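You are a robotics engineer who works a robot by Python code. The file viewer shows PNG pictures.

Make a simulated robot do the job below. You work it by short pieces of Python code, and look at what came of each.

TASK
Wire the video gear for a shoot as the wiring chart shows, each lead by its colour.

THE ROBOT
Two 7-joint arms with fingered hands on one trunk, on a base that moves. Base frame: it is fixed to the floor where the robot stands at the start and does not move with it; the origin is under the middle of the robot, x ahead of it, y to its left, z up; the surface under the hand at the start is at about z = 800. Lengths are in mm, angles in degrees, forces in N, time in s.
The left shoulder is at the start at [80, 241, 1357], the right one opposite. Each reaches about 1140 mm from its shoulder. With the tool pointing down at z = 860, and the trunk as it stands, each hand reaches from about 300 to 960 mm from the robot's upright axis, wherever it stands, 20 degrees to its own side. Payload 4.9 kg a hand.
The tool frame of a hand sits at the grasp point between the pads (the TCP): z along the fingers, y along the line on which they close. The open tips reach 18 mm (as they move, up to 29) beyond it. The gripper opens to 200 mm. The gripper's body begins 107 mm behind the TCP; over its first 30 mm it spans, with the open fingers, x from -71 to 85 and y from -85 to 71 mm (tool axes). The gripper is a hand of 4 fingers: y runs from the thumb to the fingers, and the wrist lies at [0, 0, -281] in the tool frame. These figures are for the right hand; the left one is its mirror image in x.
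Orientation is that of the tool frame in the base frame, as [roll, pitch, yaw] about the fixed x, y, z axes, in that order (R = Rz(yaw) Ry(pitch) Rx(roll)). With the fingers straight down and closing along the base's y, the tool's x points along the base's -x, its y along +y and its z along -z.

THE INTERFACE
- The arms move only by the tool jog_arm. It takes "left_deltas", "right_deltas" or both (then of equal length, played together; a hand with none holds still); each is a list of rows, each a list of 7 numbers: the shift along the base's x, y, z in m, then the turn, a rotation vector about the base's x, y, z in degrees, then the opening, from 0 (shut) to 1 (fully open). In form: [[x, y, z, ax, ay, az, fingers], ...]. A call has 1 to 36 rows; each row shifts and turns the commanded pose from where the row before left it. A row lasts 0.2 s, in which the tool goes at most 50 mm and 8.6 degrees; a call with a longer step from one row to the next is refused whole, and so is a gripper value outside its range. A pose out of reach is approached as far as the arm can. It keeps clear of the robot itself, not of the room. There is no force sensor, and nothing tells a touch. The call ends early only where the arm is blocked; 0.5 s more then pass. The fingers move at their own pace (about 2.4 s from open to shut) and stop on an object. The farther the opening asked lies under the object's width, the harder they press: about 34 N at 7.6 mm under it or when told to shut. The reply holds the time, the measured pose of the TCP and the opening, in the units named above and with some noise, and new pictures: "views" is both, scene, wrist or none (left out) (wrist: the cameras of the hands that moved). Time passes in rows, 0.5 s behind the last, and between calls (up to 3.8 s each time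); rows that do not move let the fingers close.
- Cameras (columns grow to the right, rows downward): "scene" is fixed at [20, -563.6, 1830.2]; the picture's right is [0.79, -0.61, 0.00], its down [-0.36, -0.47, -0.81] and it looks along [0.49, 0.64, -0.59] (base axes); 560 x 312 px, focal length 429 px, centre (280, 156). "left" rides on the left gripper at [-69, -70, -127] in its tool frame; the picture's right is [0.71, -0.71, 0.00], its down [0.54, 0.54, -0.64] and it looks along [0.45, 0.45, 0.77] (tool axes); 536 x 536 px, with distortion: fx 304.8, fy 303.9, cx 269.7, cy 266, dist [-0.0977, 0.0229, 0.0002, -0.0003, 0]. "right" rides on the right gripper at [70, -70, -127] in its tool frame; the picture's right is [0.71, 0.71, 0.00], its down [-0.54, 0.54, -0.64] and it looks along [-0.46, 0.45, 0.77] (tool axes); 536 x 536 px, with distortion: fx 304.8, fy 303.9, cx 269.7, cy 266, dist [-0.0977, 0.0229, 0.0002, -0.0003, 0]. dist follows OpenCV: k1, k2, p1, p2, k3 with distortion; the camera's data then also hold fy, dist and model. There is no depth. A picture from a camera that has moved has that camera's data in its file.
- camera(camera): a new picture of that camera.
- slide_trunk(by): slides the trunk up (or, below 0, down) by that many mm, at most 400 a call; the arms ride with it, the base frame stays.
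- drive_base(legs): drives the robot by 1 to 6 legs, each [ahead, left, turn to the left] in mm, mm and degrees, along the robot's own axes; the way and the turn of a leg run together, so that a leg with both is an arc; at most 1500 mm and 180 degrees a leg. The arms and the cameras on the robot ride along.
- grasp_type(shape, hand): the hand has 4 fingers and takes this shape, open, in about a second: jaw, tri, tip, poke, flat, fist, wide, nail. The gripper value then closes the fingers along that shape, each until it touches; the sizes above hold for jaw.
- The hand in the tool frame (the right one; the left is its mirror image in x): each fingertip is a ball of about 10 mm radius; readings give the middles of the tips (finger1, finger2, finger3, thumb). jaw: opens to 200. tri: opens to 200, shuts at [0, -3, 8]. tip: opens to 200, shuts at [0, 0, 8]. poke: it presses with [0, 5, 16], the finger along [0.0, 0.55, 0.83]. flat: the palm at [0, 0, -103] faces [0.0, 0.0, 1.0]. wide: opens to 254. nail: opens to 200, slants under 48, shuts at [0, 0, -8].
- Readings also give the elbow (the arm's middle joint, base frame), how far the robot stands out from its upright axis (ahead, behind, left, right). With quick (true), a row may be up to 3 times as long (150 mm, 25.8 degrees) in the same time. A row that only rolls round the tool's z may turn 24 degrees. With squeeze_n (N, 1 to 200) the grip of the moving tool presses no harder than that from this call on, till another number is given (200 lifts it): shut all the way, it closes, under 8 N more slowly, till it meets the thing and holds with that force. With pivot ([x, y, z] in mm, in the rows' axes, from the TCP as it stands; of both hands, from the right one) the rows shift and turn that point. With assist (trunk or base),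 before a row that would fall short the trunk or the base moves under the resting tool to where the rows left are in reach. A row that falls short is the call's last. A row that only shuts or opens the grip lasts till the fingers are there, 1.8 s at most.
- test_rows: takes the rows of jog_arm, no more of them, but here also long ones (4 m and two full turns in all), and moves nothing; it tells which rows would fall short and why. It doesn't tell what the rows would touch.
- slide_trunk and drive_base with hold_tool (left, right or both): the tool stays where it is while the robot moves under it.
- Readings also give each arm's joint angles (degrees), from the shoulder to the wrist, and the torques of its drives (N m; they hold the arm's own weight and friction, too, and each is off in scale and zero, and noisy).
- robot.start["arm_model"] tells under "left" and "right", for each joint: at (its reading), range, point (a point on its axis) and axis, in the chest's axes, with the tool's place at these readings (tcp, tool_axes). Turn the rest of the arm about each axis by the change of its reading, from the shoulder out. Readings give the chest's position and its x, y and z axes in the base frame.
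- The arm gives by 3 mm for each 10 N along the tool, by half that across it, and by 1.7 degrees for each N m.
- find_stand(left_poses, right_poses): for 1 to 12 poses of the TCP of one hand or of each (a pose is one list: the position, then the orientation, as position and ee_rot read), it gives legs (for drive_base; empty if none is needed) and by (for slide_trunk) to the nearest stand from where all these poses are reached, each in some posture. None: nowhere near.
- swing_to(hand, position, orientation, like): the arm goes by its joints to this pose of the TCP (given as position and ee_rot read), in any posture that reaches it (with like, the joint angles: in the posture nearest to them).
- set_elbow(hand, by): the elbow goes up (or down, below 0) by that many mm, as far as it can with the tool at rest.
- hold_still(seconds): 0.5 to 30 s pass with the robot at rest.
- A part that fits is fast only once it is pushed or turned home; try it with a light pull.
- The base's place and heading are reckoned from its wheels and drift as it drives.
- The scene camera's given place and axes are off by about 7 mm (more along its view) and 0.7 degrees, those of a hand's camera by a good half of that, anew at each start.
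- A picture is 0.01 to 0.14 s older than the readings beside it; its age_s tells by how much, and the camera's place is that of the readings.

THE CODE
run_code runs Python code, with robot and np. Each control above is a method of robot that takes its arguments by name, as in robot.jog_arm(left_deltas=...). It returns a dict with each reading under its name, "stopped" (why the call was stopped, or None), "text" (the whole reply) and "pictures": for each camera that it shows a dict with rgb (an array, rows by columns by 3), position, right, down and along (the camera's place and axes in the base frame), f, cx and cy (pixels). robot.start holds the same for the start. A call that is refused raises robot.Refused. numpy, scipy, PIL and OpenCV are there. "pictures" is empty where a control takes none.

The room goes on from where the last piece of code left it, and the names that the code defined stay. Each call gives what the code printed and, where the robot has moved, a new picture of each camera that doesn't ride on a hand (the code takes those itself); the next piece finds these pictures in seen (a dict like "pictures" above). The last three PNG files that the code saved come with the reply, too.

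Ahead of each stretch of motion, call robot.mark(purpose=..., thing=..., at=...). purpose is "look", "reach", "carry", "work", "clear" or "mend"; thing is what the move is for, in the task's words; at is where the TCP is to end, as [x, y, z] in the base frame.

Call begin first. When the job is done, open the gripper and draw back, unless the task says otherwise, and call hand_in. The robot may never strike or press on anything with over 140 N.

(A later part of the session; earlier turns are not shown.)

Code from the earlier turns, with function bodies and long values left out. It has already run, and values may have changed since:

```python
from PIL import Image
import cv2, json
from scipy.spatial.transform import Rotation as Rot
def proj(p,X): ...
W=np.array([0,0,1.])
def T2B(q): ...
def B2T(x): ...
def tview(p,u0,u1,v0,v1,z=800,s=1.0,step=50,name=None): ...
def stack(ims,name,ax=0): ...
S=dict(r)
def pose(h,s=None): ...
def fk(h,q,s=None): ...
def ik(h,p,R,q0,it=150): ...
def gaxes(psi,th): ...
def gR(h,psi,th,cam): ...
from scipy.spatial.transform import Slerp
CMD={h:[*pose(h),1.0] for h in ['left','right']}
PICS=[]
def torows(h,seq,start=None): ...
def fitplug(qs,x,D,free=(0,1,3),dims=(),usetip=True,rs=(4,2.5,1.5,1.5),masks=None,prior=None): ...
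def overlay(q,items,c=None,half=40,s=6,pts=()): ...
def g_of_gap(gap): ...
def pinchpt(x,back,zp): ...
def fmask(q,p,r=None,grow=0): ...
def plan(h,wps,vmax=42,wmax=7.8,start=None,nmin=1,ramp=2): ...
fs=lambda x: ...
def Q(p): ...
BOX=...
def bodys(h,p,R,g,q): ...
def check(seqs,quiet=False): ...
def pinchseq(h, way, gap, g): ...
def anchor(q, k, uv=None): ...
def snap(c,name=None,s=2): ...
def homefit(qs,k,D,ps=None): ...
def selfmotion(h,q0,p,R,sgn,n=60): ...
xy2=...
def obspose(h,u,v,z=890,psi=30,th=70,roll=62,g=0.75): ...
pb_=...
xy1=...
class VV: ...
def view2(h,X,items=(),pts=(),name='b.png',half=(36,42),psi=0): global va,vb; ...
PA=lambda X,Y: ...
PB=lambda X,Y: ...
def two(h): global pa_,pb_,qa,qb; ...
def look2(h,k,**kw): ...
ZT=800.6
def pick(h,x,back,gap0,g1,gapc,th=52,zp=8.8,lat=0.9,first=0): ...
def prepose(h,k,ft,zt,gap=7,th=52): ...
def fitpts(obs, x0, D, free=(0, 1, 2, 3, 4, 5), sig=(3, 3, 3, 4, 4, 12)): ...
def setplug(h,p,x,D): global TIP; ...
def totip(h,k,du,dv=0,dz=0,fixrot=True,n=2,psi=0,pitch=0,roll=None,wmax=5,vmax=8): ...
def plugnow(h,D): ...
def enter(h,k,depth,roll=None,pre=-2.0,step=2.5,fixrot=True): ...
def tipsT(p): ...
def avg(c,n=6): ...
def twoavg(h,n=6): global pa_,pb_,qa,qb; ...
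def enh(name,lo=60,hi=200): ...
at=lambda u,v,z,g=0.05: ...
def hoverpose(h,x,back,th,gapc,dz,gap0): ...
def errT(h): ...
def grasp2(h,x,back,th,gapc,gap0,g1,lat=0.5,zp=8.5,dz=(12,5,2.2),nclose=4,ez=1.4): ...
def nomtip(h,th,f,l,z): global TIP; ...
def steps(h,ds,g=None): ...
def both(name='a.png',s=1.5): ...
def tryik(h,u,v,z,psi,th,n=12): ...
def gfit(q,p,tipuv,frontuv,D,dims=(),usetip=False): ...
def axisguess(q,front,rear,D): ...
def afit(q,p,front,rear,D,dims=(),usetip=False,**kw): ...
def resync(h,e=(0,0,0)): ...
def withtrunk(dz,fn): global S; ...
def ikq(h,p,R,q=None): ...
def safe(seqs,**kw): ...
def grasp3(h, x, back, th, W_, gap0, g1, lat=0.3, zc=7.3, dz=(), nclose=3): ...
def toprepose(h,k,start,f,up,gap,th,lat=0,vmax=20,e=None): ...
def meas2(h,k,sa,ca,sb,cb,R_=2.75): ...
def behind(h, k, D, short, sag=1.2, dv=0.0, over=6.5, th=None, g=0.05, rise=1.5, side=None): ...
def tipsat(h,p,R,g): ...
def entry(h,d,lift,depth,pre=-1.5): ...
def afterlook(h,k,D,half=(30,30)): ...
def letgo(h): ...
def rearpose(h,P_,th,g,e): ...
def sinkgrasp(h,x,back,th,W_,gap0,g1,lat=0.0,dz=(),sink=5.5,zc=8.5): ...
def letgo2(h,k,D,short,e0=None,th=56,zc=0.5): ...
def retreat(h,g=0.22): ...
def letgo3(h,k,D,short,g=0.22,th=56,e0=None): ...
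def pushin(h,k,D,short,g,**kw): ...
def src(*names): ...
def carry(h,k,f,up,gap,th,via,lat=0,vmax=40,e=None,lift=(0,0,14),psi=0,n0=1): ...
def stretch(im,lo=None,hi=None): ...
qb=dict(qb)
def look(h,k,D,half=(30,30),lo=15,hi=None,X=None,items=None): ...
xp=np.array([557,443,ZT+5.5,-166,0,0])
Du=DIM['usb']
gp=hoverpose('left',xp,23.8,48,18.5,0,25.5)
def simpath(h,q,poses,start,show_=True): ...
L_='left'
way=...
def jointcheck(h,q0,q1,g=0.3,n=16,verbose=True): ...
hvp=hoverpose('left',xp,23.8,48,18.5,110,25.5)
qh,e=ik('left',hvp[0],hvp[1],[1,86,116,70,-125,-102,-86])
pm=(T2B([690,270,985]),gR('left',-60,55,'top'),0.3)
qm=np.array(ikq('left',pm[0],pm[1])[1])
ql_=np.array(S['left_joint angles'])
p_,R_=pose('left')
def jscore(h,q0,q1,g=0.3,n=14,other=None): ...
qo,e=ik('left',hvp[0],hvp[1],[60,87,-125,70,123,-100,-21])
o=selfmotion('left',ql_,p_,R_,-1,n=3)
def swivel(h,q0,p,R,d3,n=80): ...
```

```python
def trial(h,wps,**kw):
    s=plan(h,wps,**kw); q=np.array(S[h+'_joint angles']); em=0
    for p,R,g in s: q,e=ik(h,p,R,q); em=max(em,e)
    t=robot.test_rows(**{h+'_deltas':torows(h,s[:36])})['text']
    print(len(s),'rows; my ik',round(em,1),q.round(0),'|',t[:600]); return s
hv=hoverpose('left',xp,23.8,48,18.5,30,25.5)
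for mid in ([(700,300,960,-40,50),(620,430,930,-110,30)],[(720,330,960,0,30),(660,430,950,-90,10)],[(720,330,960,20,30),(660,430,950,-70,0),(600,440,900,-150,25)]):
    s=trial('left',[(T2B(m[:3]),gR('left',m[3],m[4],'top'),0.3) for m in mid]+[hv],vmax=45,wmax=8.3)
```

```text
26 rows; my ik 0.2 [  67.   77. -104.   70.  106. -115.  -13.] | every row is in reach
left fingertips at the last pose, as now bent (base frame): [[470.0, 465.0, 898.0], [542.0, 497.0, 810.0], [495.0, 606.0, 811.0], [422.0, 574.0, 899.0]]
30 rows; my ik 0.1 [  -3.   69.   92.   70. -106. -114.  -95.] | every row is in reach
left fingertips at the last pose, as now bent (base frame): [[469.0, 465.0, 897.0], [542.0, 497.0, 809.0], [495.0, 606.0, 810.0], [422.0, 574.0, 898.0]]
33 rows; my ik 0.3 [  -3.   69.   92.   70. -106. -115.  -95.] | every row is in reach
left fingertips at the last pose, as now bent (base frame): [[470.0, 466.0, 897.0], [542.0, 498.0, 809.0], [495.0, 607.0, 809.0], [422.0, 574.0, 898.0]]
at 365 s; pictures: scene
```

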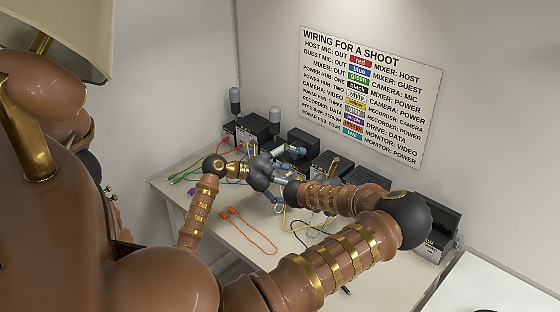

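```python
mid=[(715,320,960,0,32),(660,425,955,-85,12),(590,440,905,-150,36)]
sl=plan('left',[(T2B(m[:3]),gR('left',m[3],m[4],'top'),g_) for m,g_ in zip(mid,(0.4,0.25,hv[2]))]+[hv],vmax=45,wmax=8.3)
q=np.array(S['left_joint angles'])
for i,(p,R,g) in enumerate(sl):
    q,e=ik('left',p,R,q)
    if i%2==0: print(i,B2T(p).round(),q.round(),B2T(fk('left',q)[2][3]).round())
sr0=steps('right',[(-5,1,0.5)])+steps('right',[(-7,1,1),(-10,1,3),(-20,1,14)],g=0.18)
ob=obspose('right',778,-227,905); c=CMD['right']
sr=plan('right',[(T2B([770,-30,945]),None,0.3),(T2B([755,-170,935]),Slerp([0,1],Rot.from_matrix([c[1],ob[1]]))(0.75).as_matrix(),0.75),ob],start=sr0[-1],vmax=30)
print(len(sl),len(sr)); check({'left':sl,'right':sr0+sr})
```

```text
0 [774. 180. 925.] [-49.  14.  78. 119.  36. -77. 146.] [214. 145. 855.]
2 [757. 221. 935.] [-35.  20.  68. 123.  24. -94. 137.] [262. 134. 871.]
4 [740. 262. 945.] [ -26.   24.   58.  125.   11. -105.  126.] [301. 136. 886.]
6 [722. 302. 956.] [ -19.   26.   49.  126.   -3. -112.  114.] [326. 147. 896.]
8 [709. 331. 959.] [ -30.   44.   71.  124.  -24. -113.   77.] [390.  50. 975.]
10 [699. 351. 959.] [ -28.   60.   81.  121.  -39. -112.   43.] [ 455.   20. 1072.]
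12 [689. 370. 958.] [ -23.   69.   85.  116.  -51. -111.   19.] [ 494.   34. 1132.]
14 [678. 390. 957.] [ -18.   70.   83.  112.  -57. -114.    3.] [ 509.   64. 1137.]
16 [668. 410. 956.] [ -15.   72.   83.  107.  -65. -114.  -14.] [ 522.   83. 1152.]
18 [656. 426. 952.] [ -12.   73.   83.  102.  -72. -113.  -30.] [ 530.  100. 1161.]
20 [640. 429. 941.] [  -9.   76.   87.   97.  -80. -113.  -46.] [ 542.  121. 1182.]
22 [623. 433. 929.] [  -7.   76.   89.   92.  -86. -115.  -60.] [ 546.  140. 1181.]
24 [607. 436. 917.] [  -5.   76.   91.   87.  -93. -115.  -74.] [ 547.  151. 1179.]
26 [591. 440. 902.] [  -5.   74.   91.   82.  -98. -115.  -87.] [ 544.  156. 1163.]
28 [577. 446. 868.] [  -4.   70.   92.   73. -104. -115.  -94.] [ 535.  168. 1131.]
30 11
check 30 rows ikerr 0.3 {'wall': (87.4, ('left', 'wrist', 24)), 'back': (146.5, ('right', 'tip', 1)), 'table': (15.3, ('right', 'tip', 29)), 'dev': (7.0, ('right', 'rec', 'tip', 1)), 'arms': (69.2, ('pip', 'palm', 0))} {'left': [-3.0, 69.0, 92.0, 70.0, -106.0, -115.0, -95.0], 'right': [55.0, 71.0, -112.0, 104.0, -5.0, -15.0, -88.0]}
at 365 s; pictures: none, as the robot has not moved
```

```python
robot.mark(purpose='clear',thing='grey lead at the recorder POWER socket',at=sr0[-1][0].tolist())
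safe({'right':sr0},squeeze_n=2); print(S['right_fingertips'])
robot.mark(purpose='reach',thing='purple lead, first plug',at=hv[0].tolist())
safe({'left':sl[:12],'right':sr})
two('right'); both()
```

```text
4 rows {'dev': (7.0, ('right', 'rec', 'tip', 1))}
right T [806.6   0.7 921.4] err [-1.2  0.5  0.6] rerr [0.18 0.06 0.11] gap 35.1 q [6.8, 93.4, -120.6, 98.8, 25.6, -66.9, -112.2] elbowT [ 477. -347. 1294.] t 366.9 stop None
[[28.0, 0.7, 7.3], [-1.1, 28.4, 8.2], [-28.7, 0.5, 8.5], [0.9, -26.7, 9.0]]
12 rows {}
left T [694.1 361.2 957.5] err [ 0.4  0.7 -0.6] rerr [-0.04 -0.16 -0.12] gap 51.7 q [-24.3, 61.0, 80.2, 120.0, -40.9, -115.5, 33.3] elbowT [ 471.   37. 1074.] t 370.6 stop None
right T [ 777.3 -224.3  905.7] err [-0.7  2.7  0.7] rerr [0.15 0.03 0.06] gap 147.8 q [55.9, 71.2, -111.9, 105.4, -4.9, -16.7, -88.0] elbowT [ 245. -616. 1127.] t 370.6 stop None
at 371 s; pictures: scene, a.png
```

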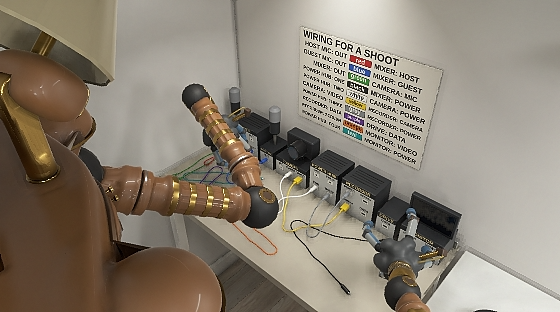

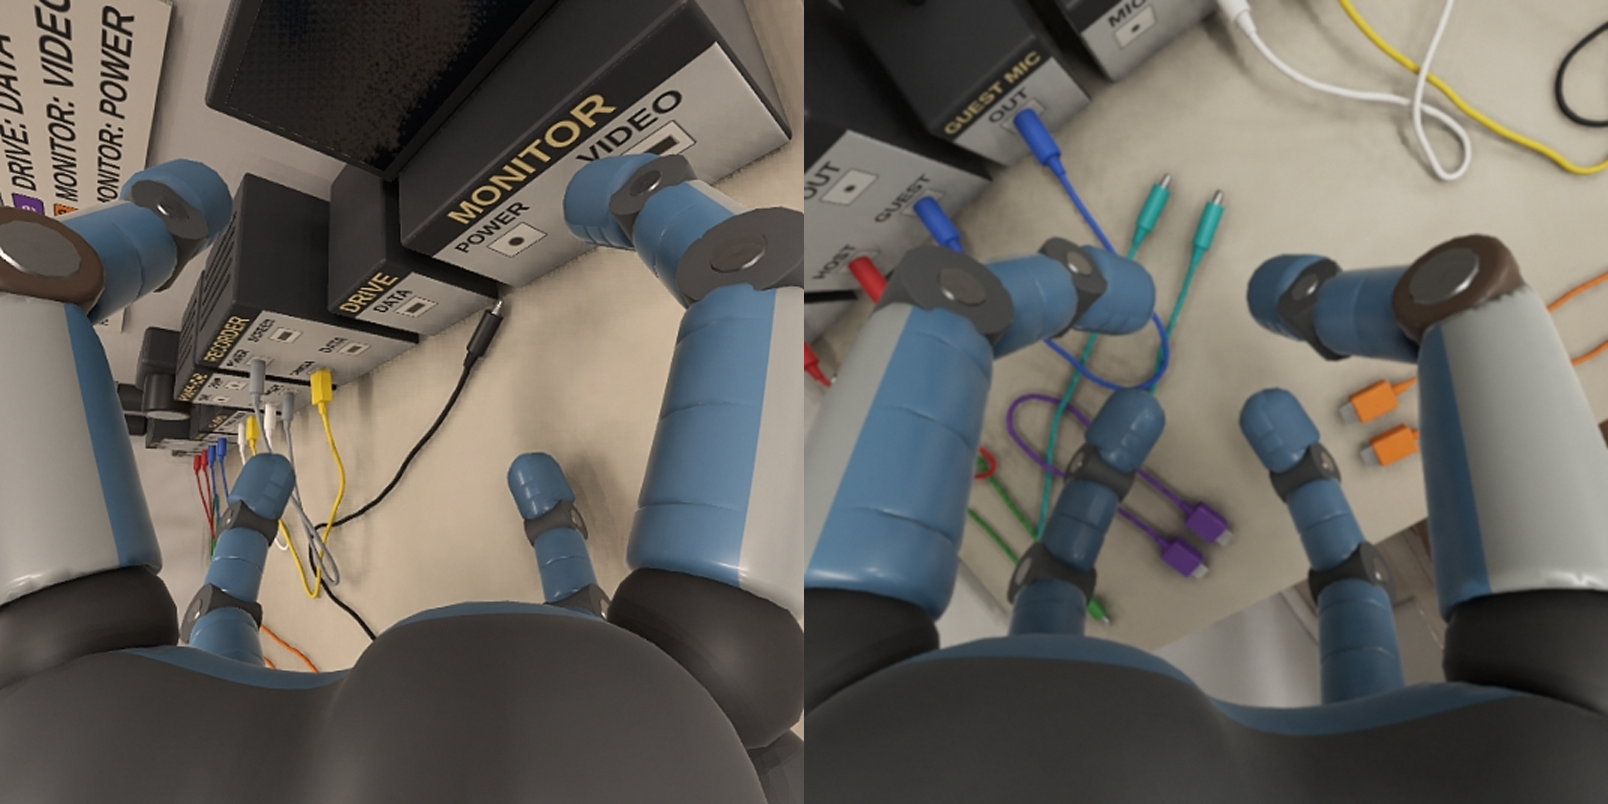

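```python
ql=anchor(qb,'c_mic',None)
a=tview(ql,490,870,200,640,z=ZT+4,s=3,step=20,name='a.png')
xp,_=afit(ql,pb_,(np.array([1221,533])-[804,0])/1.5,(np.array([1193,510])-[804,0])/1.5,Du)
xp2,_=afit(ql,pb_,(np.array([1196,567])-[804,0])/1.5,(np.array([1168,545])-[804,0])/1.5,Du)
Image.fromarray(overlay(ql,[(xp,Du),(xp2,Du)],half=50,s=7)).save('b.png')
```

```text
anchor c_mic [ 0.78 -0.52] 0.87
[ 565.2  443.3  806.1 -162.3    0.     0. ] {} 0.27
[ 550.1  475.5  806.1 -162.5    0.     0. ] {} 0.3
at 371 s; pictures: a.png, b.png
```

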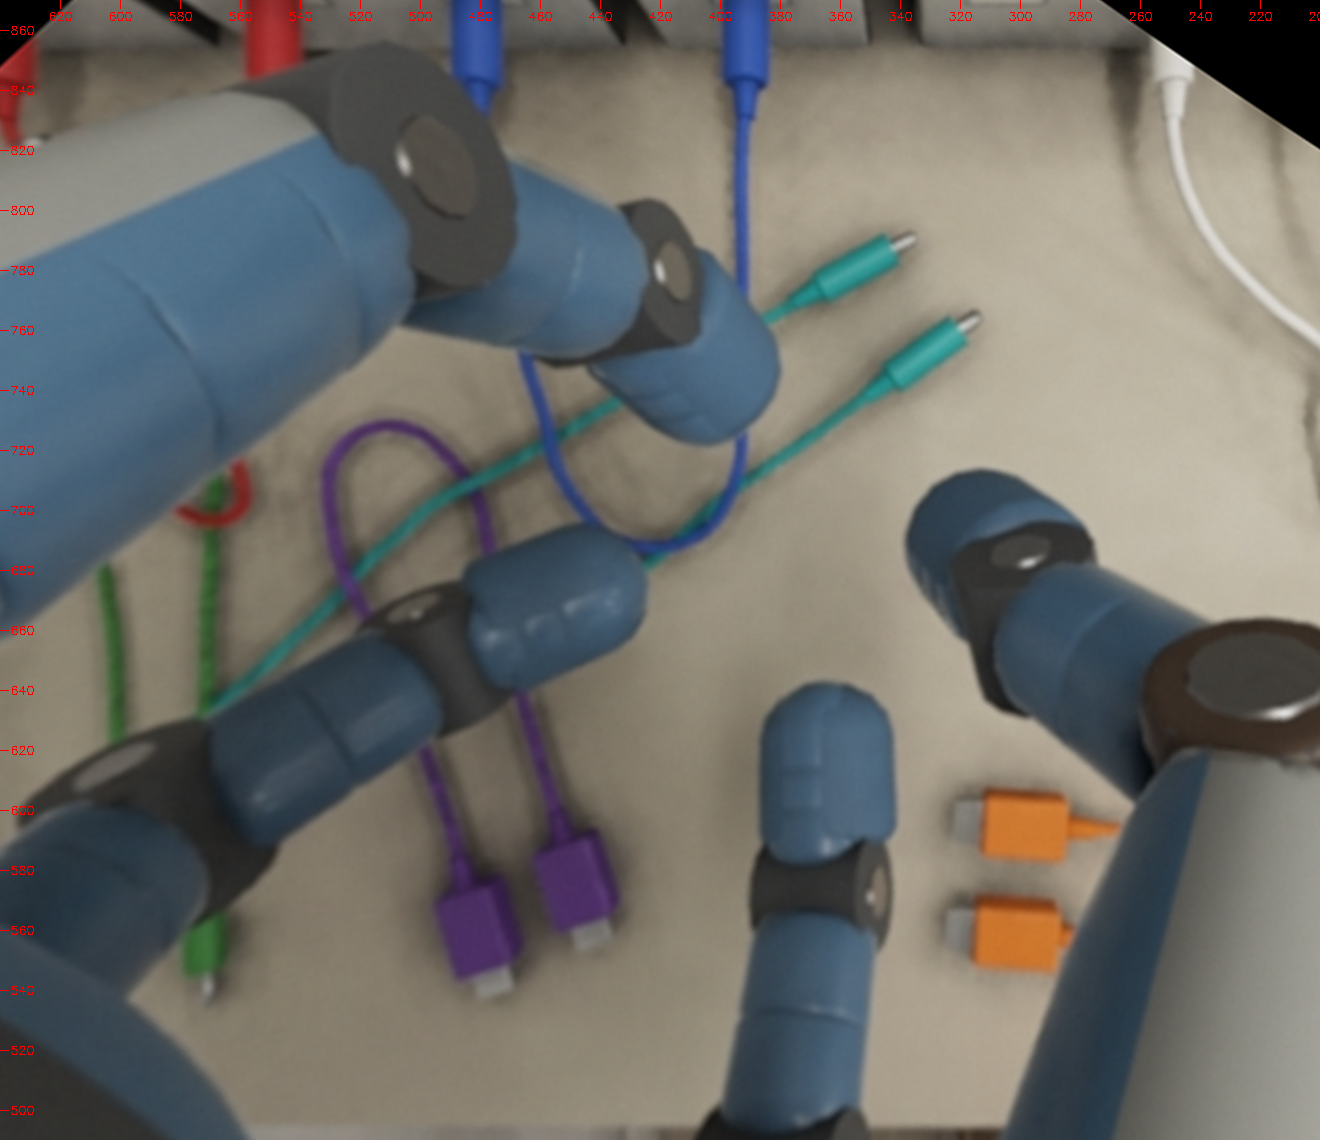

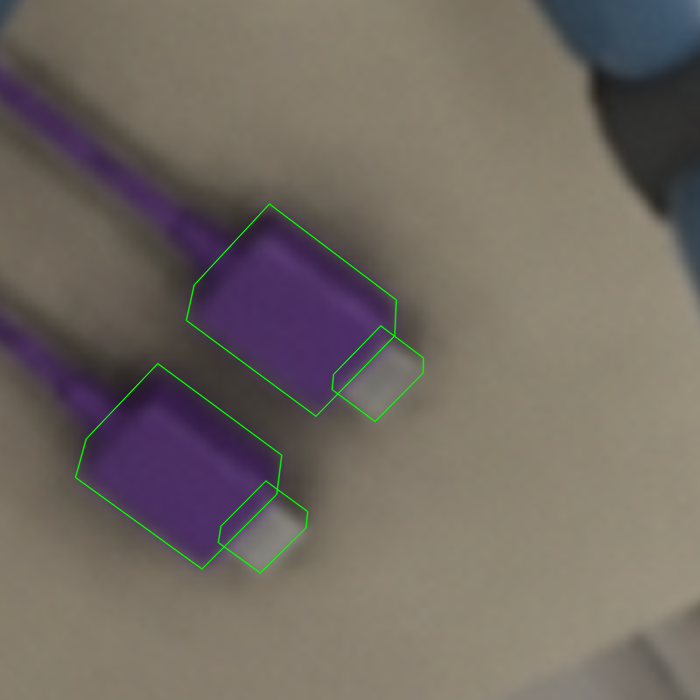

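```python
c_=[]
pts_=[T2B(x) for x in ([710,482,804],[675,522,804],[655,467,804],[625,502,804],[630,572,804],[590,572,804])]
for i,p in enumerate(PICS):
    if 'dist' not in p: continue
    uv=proj(p,np.array(pts_)); m=None; vis=[]
    if not ((uv>5)&(uv<430)).all(1)[2:4].any(): continue
    hsv=cv2.cvtColor(p['rgb'],cv2.COLOR_RGB2HSV); m=fmask(p,p,grow=1)
    for a in uv:
        vis.append(int(5<a[0]<530 and 5<a[1]<415 and not m[int(a[1]),int(a[0])]))
    if sum(vis[:4])>=3: c_.append((i,round(np.linalg.norm(pts_[2]-p['position'])),vis))
print(c_)
```

```text
[(4, 374, [1, 1, 1, 1, 1, 0]), (5, 962, [1, 1, 1, 1, 1, 1]), (8, 963, [1, 1, 1, 1, 1, 1]), (14, 963, [1, 1, 1, 1, 1, 1]), (15, 963, [1, 1, 1, 1, 1, 1]), (16, 963, [1, 1, 1, 1, 1, 1]), (17, 963, [1, 1, 1, 1, 1, 1]), (18, 963, [1, 1, 1, 1, 1, 1]), (20, 963, [1, 1, 1, 1, 1, 1]), (23, 963, [1, 1, 1, 1, 1, 1]), (25, 963, [1, 1, 1, 1, 1, 1]), (27, 963, [1, 1, 1, 1, 1, 1]), (29, 963, [1, 1, 1, 1, 1, 1]), (31, 963, [1, 1, 1, 1, 1, 1]), (33, 963, [1, 1, 1, 1, 1, 1]), (35, 963, [1, 1, 1, 1, 1, 1]), (37, 963, [1, 1, 1, 1, 1, 1]), (39, 963, [1, 1, 1, 1, 1, 1]), (41, 963, [1, 1, 1, 1, 1, 1]), (43, 963, [1, 1, 1, 1, 1, 1]), (45, 963, [1, 1, 1, 1, 1, 1]), (47, 963, [1, 1, 1, 1, 1, 1]), (49, 963, [1, 1, 1, 1, 1, 1]), (51, 963, [1, 1, 1, 1, 1, 1]), (53, 963, [1, 1, 1, 1, 1, 1]), (55, 963, [1, 1, 1, 1, 1, 1]), (57, 963, [1, 1, 1, 1, 1, 1]), (59, 963, [1, 1, 1, 1, 1, 1]), (61, 963, [1, 1, 1, 1, 1, 1]), (63, 963, [1, 1, 1, 1, 1, 1]), (64, 625, [1, 1, 1, 0, 0, 0]), (68, 292, [1, 1, 1, 1, 1, 0]), (71, 363, [1, 1, 1, 1, 0, 0]), (72, 268, [1, 1, 1, 0, 0, 0]), (74, 292, [1, 1, 1, 1, 1, 0]), (76, 292, [1, 1, 1, 1, 1, 0]), (78, 292, [1, 1, 1, 1, 1, 0]), (80, 292, [1, 1, 1, 1, 1, 0]), (82, 292, [1, 1, 1, 1, 1, 0]), (84, 292, [1, 1, 1, 1, 1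, 0]), (86, 292, [1, 1, 1, 1, 1, 0]), (88, 292, [1, 1, 1, 1, 1, 0]), (90, 292, [1, 1, 1, 1, 1, 0]), (92, 323, [1, 1, 1, 1, 1, 0]), (94, 323, [1, 1, 1, 1, 1, 0]), (97, 323, [1, 1, 1, 1, 1, 0]), (99, 323, [1, 1, 1, 1, 1, 0]), (101, 323, [1, 1, 1, 1, 1, 0]), (103, 323, [1, 1, 1, 1, 1, 0]), (105, 322, [1, 1, 1, 1, 1, 0]), (179, 229, [1, 1, 1, 1, 1, 1]), (181, 211, [1, 1, 1, 1, 1, 1]), (183, 208, [1, 1, 1, 1, 1, 1]), (185, 211, [1, 1, 1, 1, 1, 1]), (187, 214, [1, 1, 1, 1, 1, 1]), (188, 205, [1, 1, 1, 1, 1, 0]), (210, 239, [0, 1, 1, 1, 1, 1]), (248, 431, [1, 1, 1, 0, 1, 0]), (250, 430, [1, 1, 1, 0, 1, 0]), (252, 430, [1, 1, 1, 0, 1, 0]), (254, 429, [1, 1, 1, 0, 1, 0]), (256, 429, [1, 1, 1, 0, 1, 0]), (258, 430, [1, 1, 1, 0, 1, 0]), (260, 430, [1, 1, 1, 0, 1, 0]), (262, 430, [1, 1, 1, 0, 1, 0]), (264, 371, [1, 1, 1, 0, 0, 0]), (266, 371, [1, 1, 1, 0, 0, 0]), (268, 371, [1, 1, 1, 0, 0, 0]), (270, 371, [1, 1, 1, 0, 0, 0]), (273, 371, [1, 1, 1, 0, 0, 0]), (275, 371, [1, 1, 1, 0, 0, 0]), (277, 371, [1, 1, 1, 0, 0, 0]), (279, 371, [1, 1, 1, 0, 0, 0]), (281, 371, [1, 1, 1, 0, 0, 0]), (283, 371, [1, 1, 1, 0, 0, 0]), (285, 371, [1, 1, 1, 0, 0, 0]), (287, 371, [1, 1, 1, 0, 0, 0])]
at 371 s; pictures: none, as the robot has not moved
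```

```python
stack([tview(Q(PICS[i]),540,760,420,640,z=ZT+4,s=3.6,step=20) for i in (4,181)],'a.png',1)
stack([tview(Q(PICS[i]),540,760,420,640,z=ZT+4,s=3.6,step=20) for i in (188,210)],'b.png',1)
```

```text
at 371 s; pictures: a.png, b.png
```

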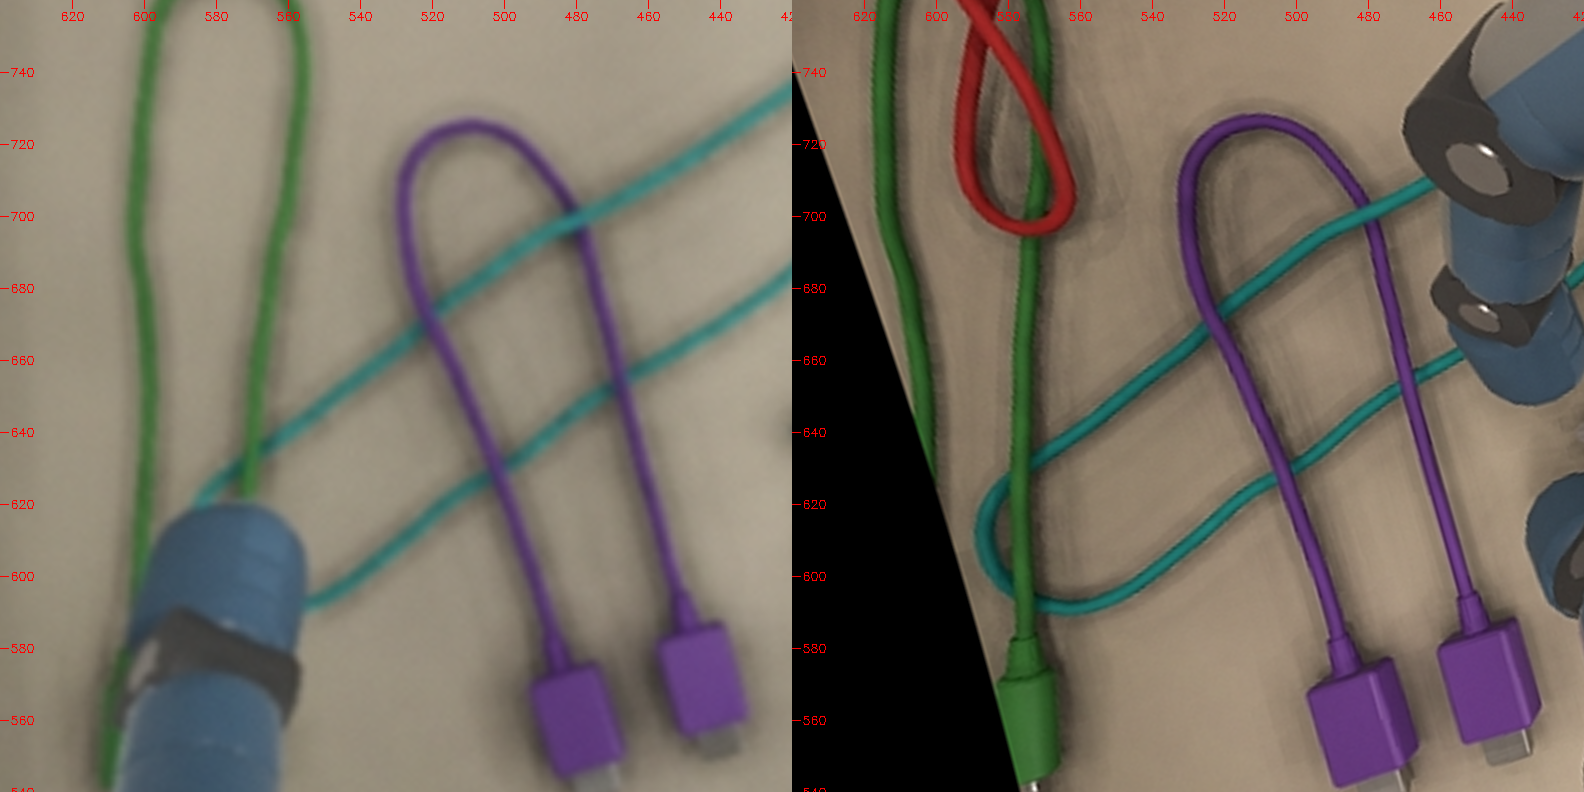

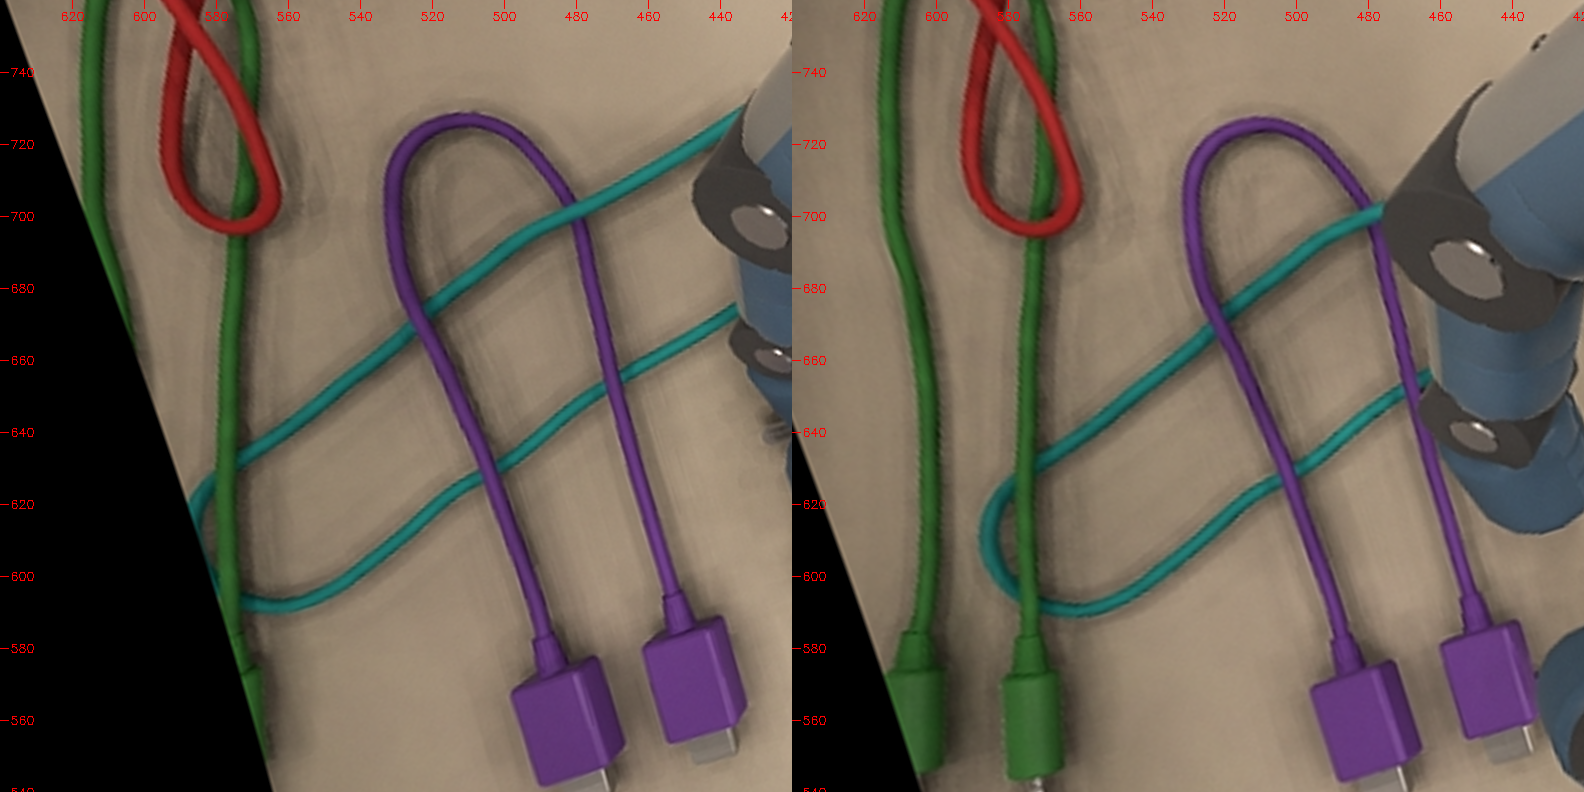

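```python
print(xy1.round(1),xy2.round(1)); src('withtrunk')
xq=xp2.copy()
hv=hoverpose('left',xq,23.8,48,18.5,26,25.5)
c=CMD['left']
mid=[(655,440,960,-90,14),(590,475,930,-152,44)]
sl=plan('left',[(T2B(m[:3]),gR('left',m[3],m[4],'top'),g_) for m,g_ in zip(mid,(0.25,hv[2]))]+[(hv[0]+W*40,hv[1],None),hv],vmax=30,wmax=8.3)
q=np.array(S['left_joint angles'])
for i,(p,R,g) in enumerate(sl):
    q,e=ik('left',p,R,q)
    if i%3==0 or i==len(sl)-1: print(i,B2T(p).round(),q.round(),B2T(fk('left',q)[2][3]).round())
check({'left':sl})
gp=hoverpose('left',xq,23.8,48,18.5,0,25.5)
way=[(T2B([590,478,880]),gR(L_,-155,48,'top'),None),(T2B([700,475,1000]),gR(L_,-90,52,'top'),None),(T2B([770,440,1120]),gR(L_,-45,65,'top'),None),(T2B([760,400,1230]),gR(L_,-45,75,'top'),None),(T2B([700,-60,1230]),gR(L_,-60,75,'top'),None),(T2B([700,-160,1080]),gR(L_,-70,65,'top'),None),(T2B([760,-80,900]),gR(L_,-15,50,'top'),None),(T2B([818,-62,854]),gR(L_,0,48,'top'),None)]
o=simpath('left',q,way,gp)
```

```text
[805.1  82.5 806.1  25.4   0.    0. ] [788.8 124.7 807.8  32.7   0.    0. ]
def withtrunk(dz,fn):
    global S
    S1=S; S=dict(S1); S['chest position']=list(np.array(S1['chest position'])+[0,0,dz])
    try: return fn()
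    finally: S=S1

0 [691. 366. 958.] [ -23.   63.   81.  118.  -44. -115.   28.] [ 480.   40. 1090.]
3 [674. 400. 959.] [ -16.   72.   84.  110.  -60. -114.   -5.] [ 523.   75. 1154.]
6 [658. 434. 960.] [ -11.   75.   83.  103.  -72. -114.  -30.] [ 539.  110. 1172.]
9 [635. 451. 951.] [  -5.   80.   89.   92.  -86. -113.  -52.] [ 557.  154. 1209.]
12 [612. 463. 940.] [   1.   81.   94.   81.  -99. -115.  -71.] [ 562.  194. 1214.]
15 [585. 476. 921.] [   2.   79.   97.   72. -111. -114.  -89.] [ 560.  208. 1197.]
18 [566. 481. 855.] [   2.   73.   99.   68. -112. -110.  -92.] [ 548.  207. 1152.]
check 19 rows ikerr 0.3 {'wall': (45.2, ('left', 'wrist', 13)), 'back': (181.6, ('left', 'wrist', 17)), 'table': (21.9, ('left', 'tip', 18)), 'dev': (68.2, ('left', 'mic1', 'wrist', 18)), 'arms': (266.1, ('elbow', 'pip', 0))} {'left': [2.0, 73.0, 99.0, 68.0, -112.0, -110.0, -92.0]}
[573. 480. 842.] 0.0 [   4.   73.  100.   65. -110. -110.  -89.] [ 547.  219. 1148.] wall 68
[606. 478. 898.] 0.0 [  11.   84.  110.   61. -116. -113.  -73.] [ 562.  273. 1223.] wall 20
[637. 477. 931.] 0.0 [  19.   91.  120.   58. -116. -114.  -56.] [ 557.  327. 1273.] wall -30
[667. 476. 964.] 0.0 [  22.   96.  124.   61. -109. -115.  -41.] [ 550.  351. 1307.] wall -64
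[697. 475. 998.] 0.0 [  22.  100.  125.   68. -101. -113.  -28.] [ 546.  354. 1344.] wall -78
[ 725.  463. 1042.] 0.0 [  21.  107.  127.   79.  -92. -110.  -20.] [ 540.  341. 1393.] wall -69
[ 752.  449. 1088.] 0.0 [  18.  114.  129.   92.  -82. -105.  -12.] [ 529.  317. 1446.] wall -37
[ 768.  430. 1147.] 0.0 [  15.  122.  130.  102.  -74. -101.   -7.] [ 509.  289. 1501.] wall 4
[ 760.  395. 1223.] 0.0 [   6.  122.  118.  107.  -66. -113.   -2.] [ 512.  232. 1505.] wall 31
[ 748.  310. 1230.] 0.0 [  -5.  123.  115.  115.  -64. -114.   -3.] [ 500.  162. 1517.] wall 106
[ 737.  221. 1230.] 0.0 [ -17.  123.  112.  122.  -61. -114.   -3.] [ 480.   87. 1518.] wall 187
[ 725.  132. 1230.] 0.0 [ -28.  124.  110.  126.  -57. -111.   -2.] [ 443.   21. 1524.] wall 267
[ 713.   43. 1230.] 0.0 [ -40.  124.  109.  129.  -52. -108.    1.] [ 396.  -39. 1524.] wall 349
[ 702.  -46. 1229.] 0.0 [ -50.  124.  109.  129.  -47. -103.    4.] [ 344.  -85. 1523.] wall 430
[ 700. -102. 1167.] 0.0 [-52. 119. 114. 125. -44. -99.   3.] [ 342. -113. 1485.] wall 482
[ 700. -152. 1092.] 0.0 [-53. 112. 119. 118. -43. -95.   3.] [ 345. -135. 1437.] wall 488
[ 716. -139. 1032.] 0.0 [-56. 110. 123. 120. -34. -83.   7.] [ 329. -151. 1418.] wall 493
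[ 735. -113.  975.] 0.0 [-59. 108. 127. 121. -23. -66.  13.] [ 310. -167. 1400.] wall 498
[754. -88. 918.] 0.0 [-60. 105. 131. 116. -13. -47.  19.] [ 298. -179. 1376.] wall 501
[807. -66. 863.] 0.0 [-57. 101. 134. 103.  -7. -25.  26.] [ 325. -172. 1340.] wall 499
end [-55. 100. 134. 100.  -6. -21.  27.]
at 371 s; pictures: none, as the robot has not moved
```

```python
robot.mark(purpose='reach',thing='purple lead, first plug',at=hv[0].tolist())
safe({'left':sl})
h='left';k='drive';D=Du
pa_=snap(h);qa=Q(pa_)
Image.fromarray(overlay(qa,[(xp2,D),(xp,D)],half=90,s=5)).save('a.png')
```

```text
19 rows {}
left T [565.9 480.6 857.3] err [-0.3 -0.   2.5] rerr [ 0.04 -0.23  0.22] gap 43.8 q [4.1, 82.8, 112.7, 69.8, -124.5, -100.6, -88.7] elbowT [ 561.  219. 1213.] t 375.5 stop None
at 376 s; pictures: scene, a.png
```

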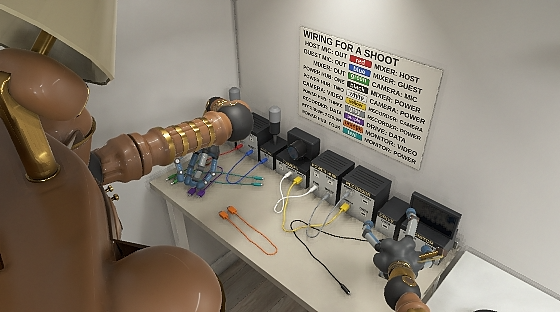

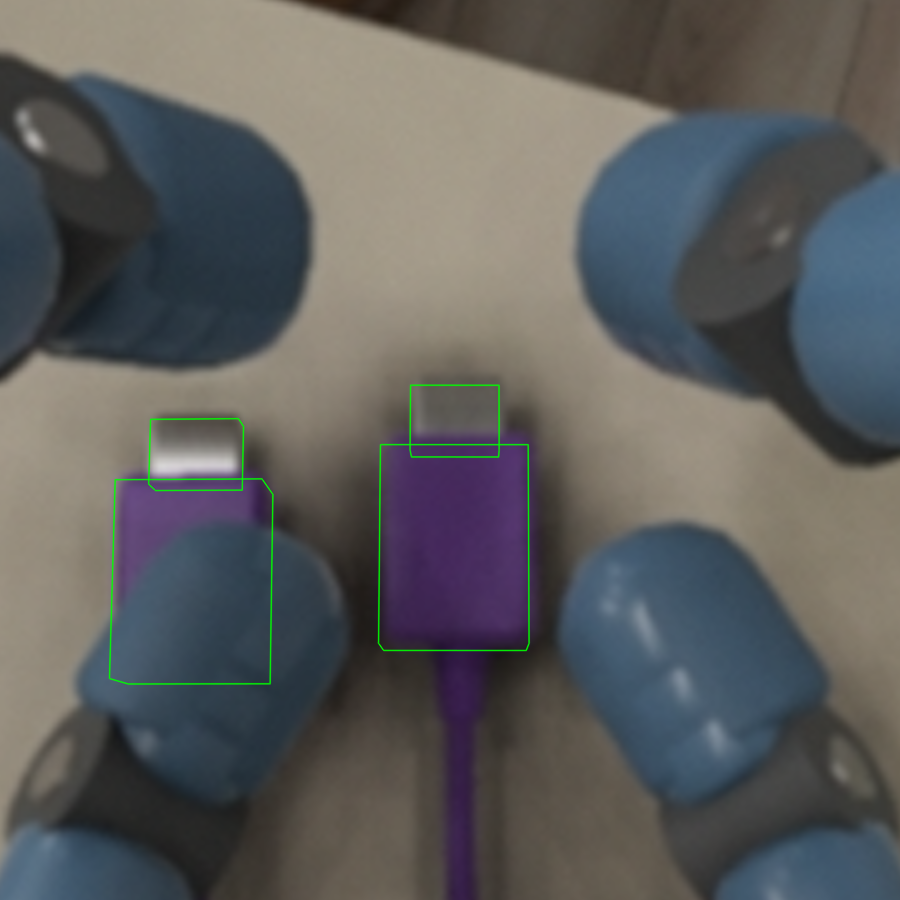

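```python
x0=xp2.copy(); x0[:3]+=B2T(gaxes(x0[3],0)[0])*1.2-B2T(gaxes(x0[3],0)[1])*1.0
xq,_,e=fitplug([qa],x0,D,free=(0,1,3),masks=[fmask(qa,pa_)],rs=(2.5,1.5,1.5)); print(xq.round(1),e)
def atpinch(h,x,back,dz,lat=0,th=48,gapc=18.5,g=None,zp=8.5,e=None):
    e=errT(h) if e is None else e
    l=B2T(gaxes(x[3],0)[1]); P_=B2T(pinchpt(x,back,ZT+zp+dz))+l*lat-e
    return pinchseq(h,[(P_,x[3],th)],gapc,g)[0]
e=errT(h); e[2]-=1.4; g0=g_of_gap(25.5)
s=[atpinch(h,xq,b,dz,lat=0.3,g=g0,e=e) for b,dz in ((33,20),(42,11),(43,4.5),(40,2.5),(33,2.2),(26,2.2),(23.8,2.2))]
robot.mark(purpose='reach',thing='purple lead, first plug',at=s[-1][0].tolist())
safe({h:s})
print(S['left_fingertips']); pa_=snap(h);qa=Q(pa_); print(tipsT(pa_).round(1))
Image.fromarray(overlay(qa,[(xq,D),(xp,D)],half=90,s=5)).save('a.png')
```

```text
[ 548.5  475.7  806.1 -162.3    0.     0. ] 0.38287106841263585
7 rows {'table': (-3.0, ('left', 'tip', 6))}
left T [567.  481.  832.7] err [2.  0.4 2.9] rerr [ 0.09 -0.42  0.01] gap 44.8 q [5.2, 80.7, 113.5, 67.1, -123.1, -99.7, -86.9] elbowT [ 563.  227. 1203.] t 377.3 stop None
[[-32.5, -0.3, 6.8], [-0.5, 31.0, 6.4], [31.0, 0.1, 9.5], [-0.3, -32.1, 8.1]]
[[554.3 453.  845.3]
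 [583.2 462.8 812.5]
 [567.9 504.2 810. ]
 [539.8 495.9 844.1]]
at 377 s; pictures: scene, a.png
```

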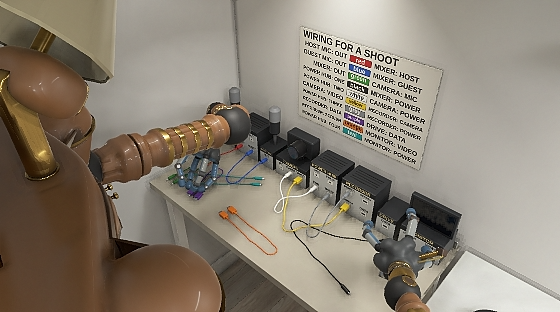

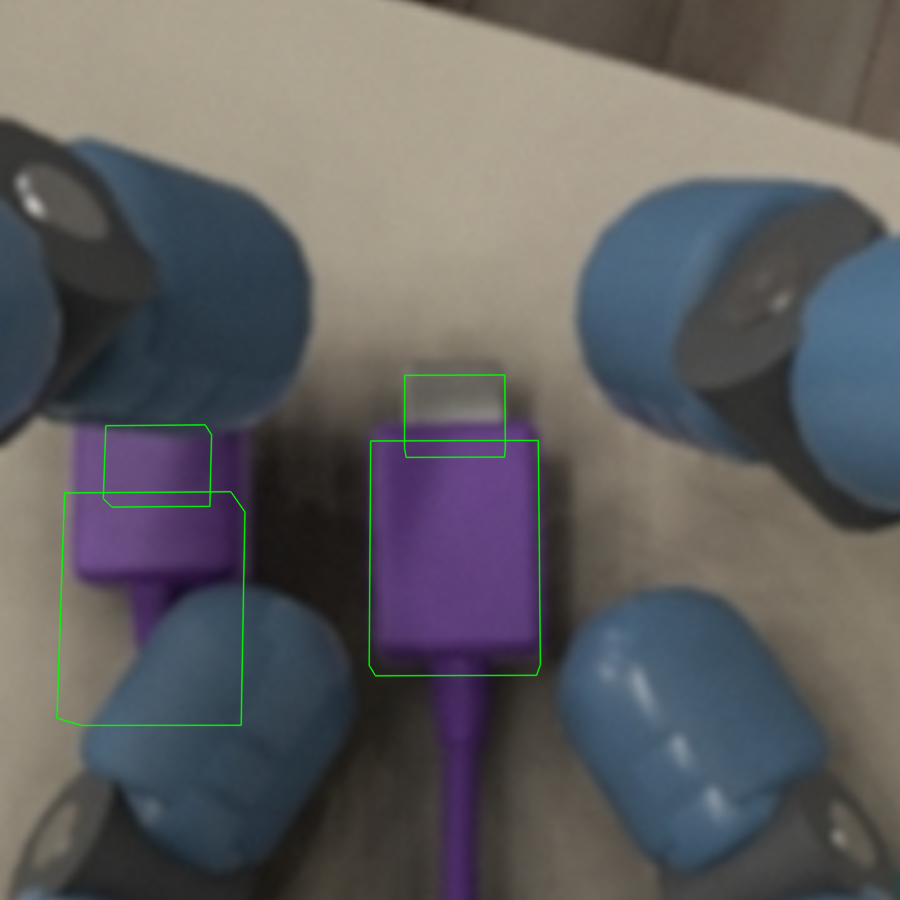

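```python
x0=xq.copy(); x0[:3]+=B2T(gaxes(x0[3],0)[0])*1.9
xq,_,e_=fitplug([qa],x0,D,free=(0,1,3),masks=[fmask(qa,pa_)],rs=(2,1.5,1.5)); print(xq.round(1),e_)
e=errT(h); e[2]=1.1
s=[atpinch(h,xq,23.3,0.8,lat=0.3,g=g0,e=e)]+[atpinch(h,xq,23.8,0,lat=0.3,g=0.04,e=e)]*4
print(B2T(s[0][0]-CMD[h][0]).round(1))
safe({h:s},squeeze_n=14)
print(S['left_fingertips']); pa_=snap(h);qa=Q(pa_); print(tipsT(pa_).round(1))
Image.fromarray(overlay(qa,[(xq,D)],half=70,s=6)).save('a.png')
```

```text
[ 546.6  474.9  806.1 -160.9    0.     0. ] 0.22630275587607085
[-4.9 -1.  -1.4]
5 rows {'table': (-4.4, ('left', 'tip', 0))}
left T [559.4 481.  829. ] err [-1.1  1.3  1.3] rerr [0.17 0.27 0.18] gap 14.6 q [5.4, 80.3, 113.8, 67.7, -122.6, -100.1, -86.3] elbowT [ 560.  227. 1199.] t 383.2 stop None
[[-8.3, 2.4, 4.3], [-6.4, 17.3, 7.5], [15.4, -7.2, 7.4], [-0.8, -8.7, 3.9]]
[[556.3 471.9 829.2]
 [564.5 465.1 818.2]
 [552.6 495.6 819.8]
 [550.6 483.8 831.4]]
at 383 s; pictures: scene, a.png
```

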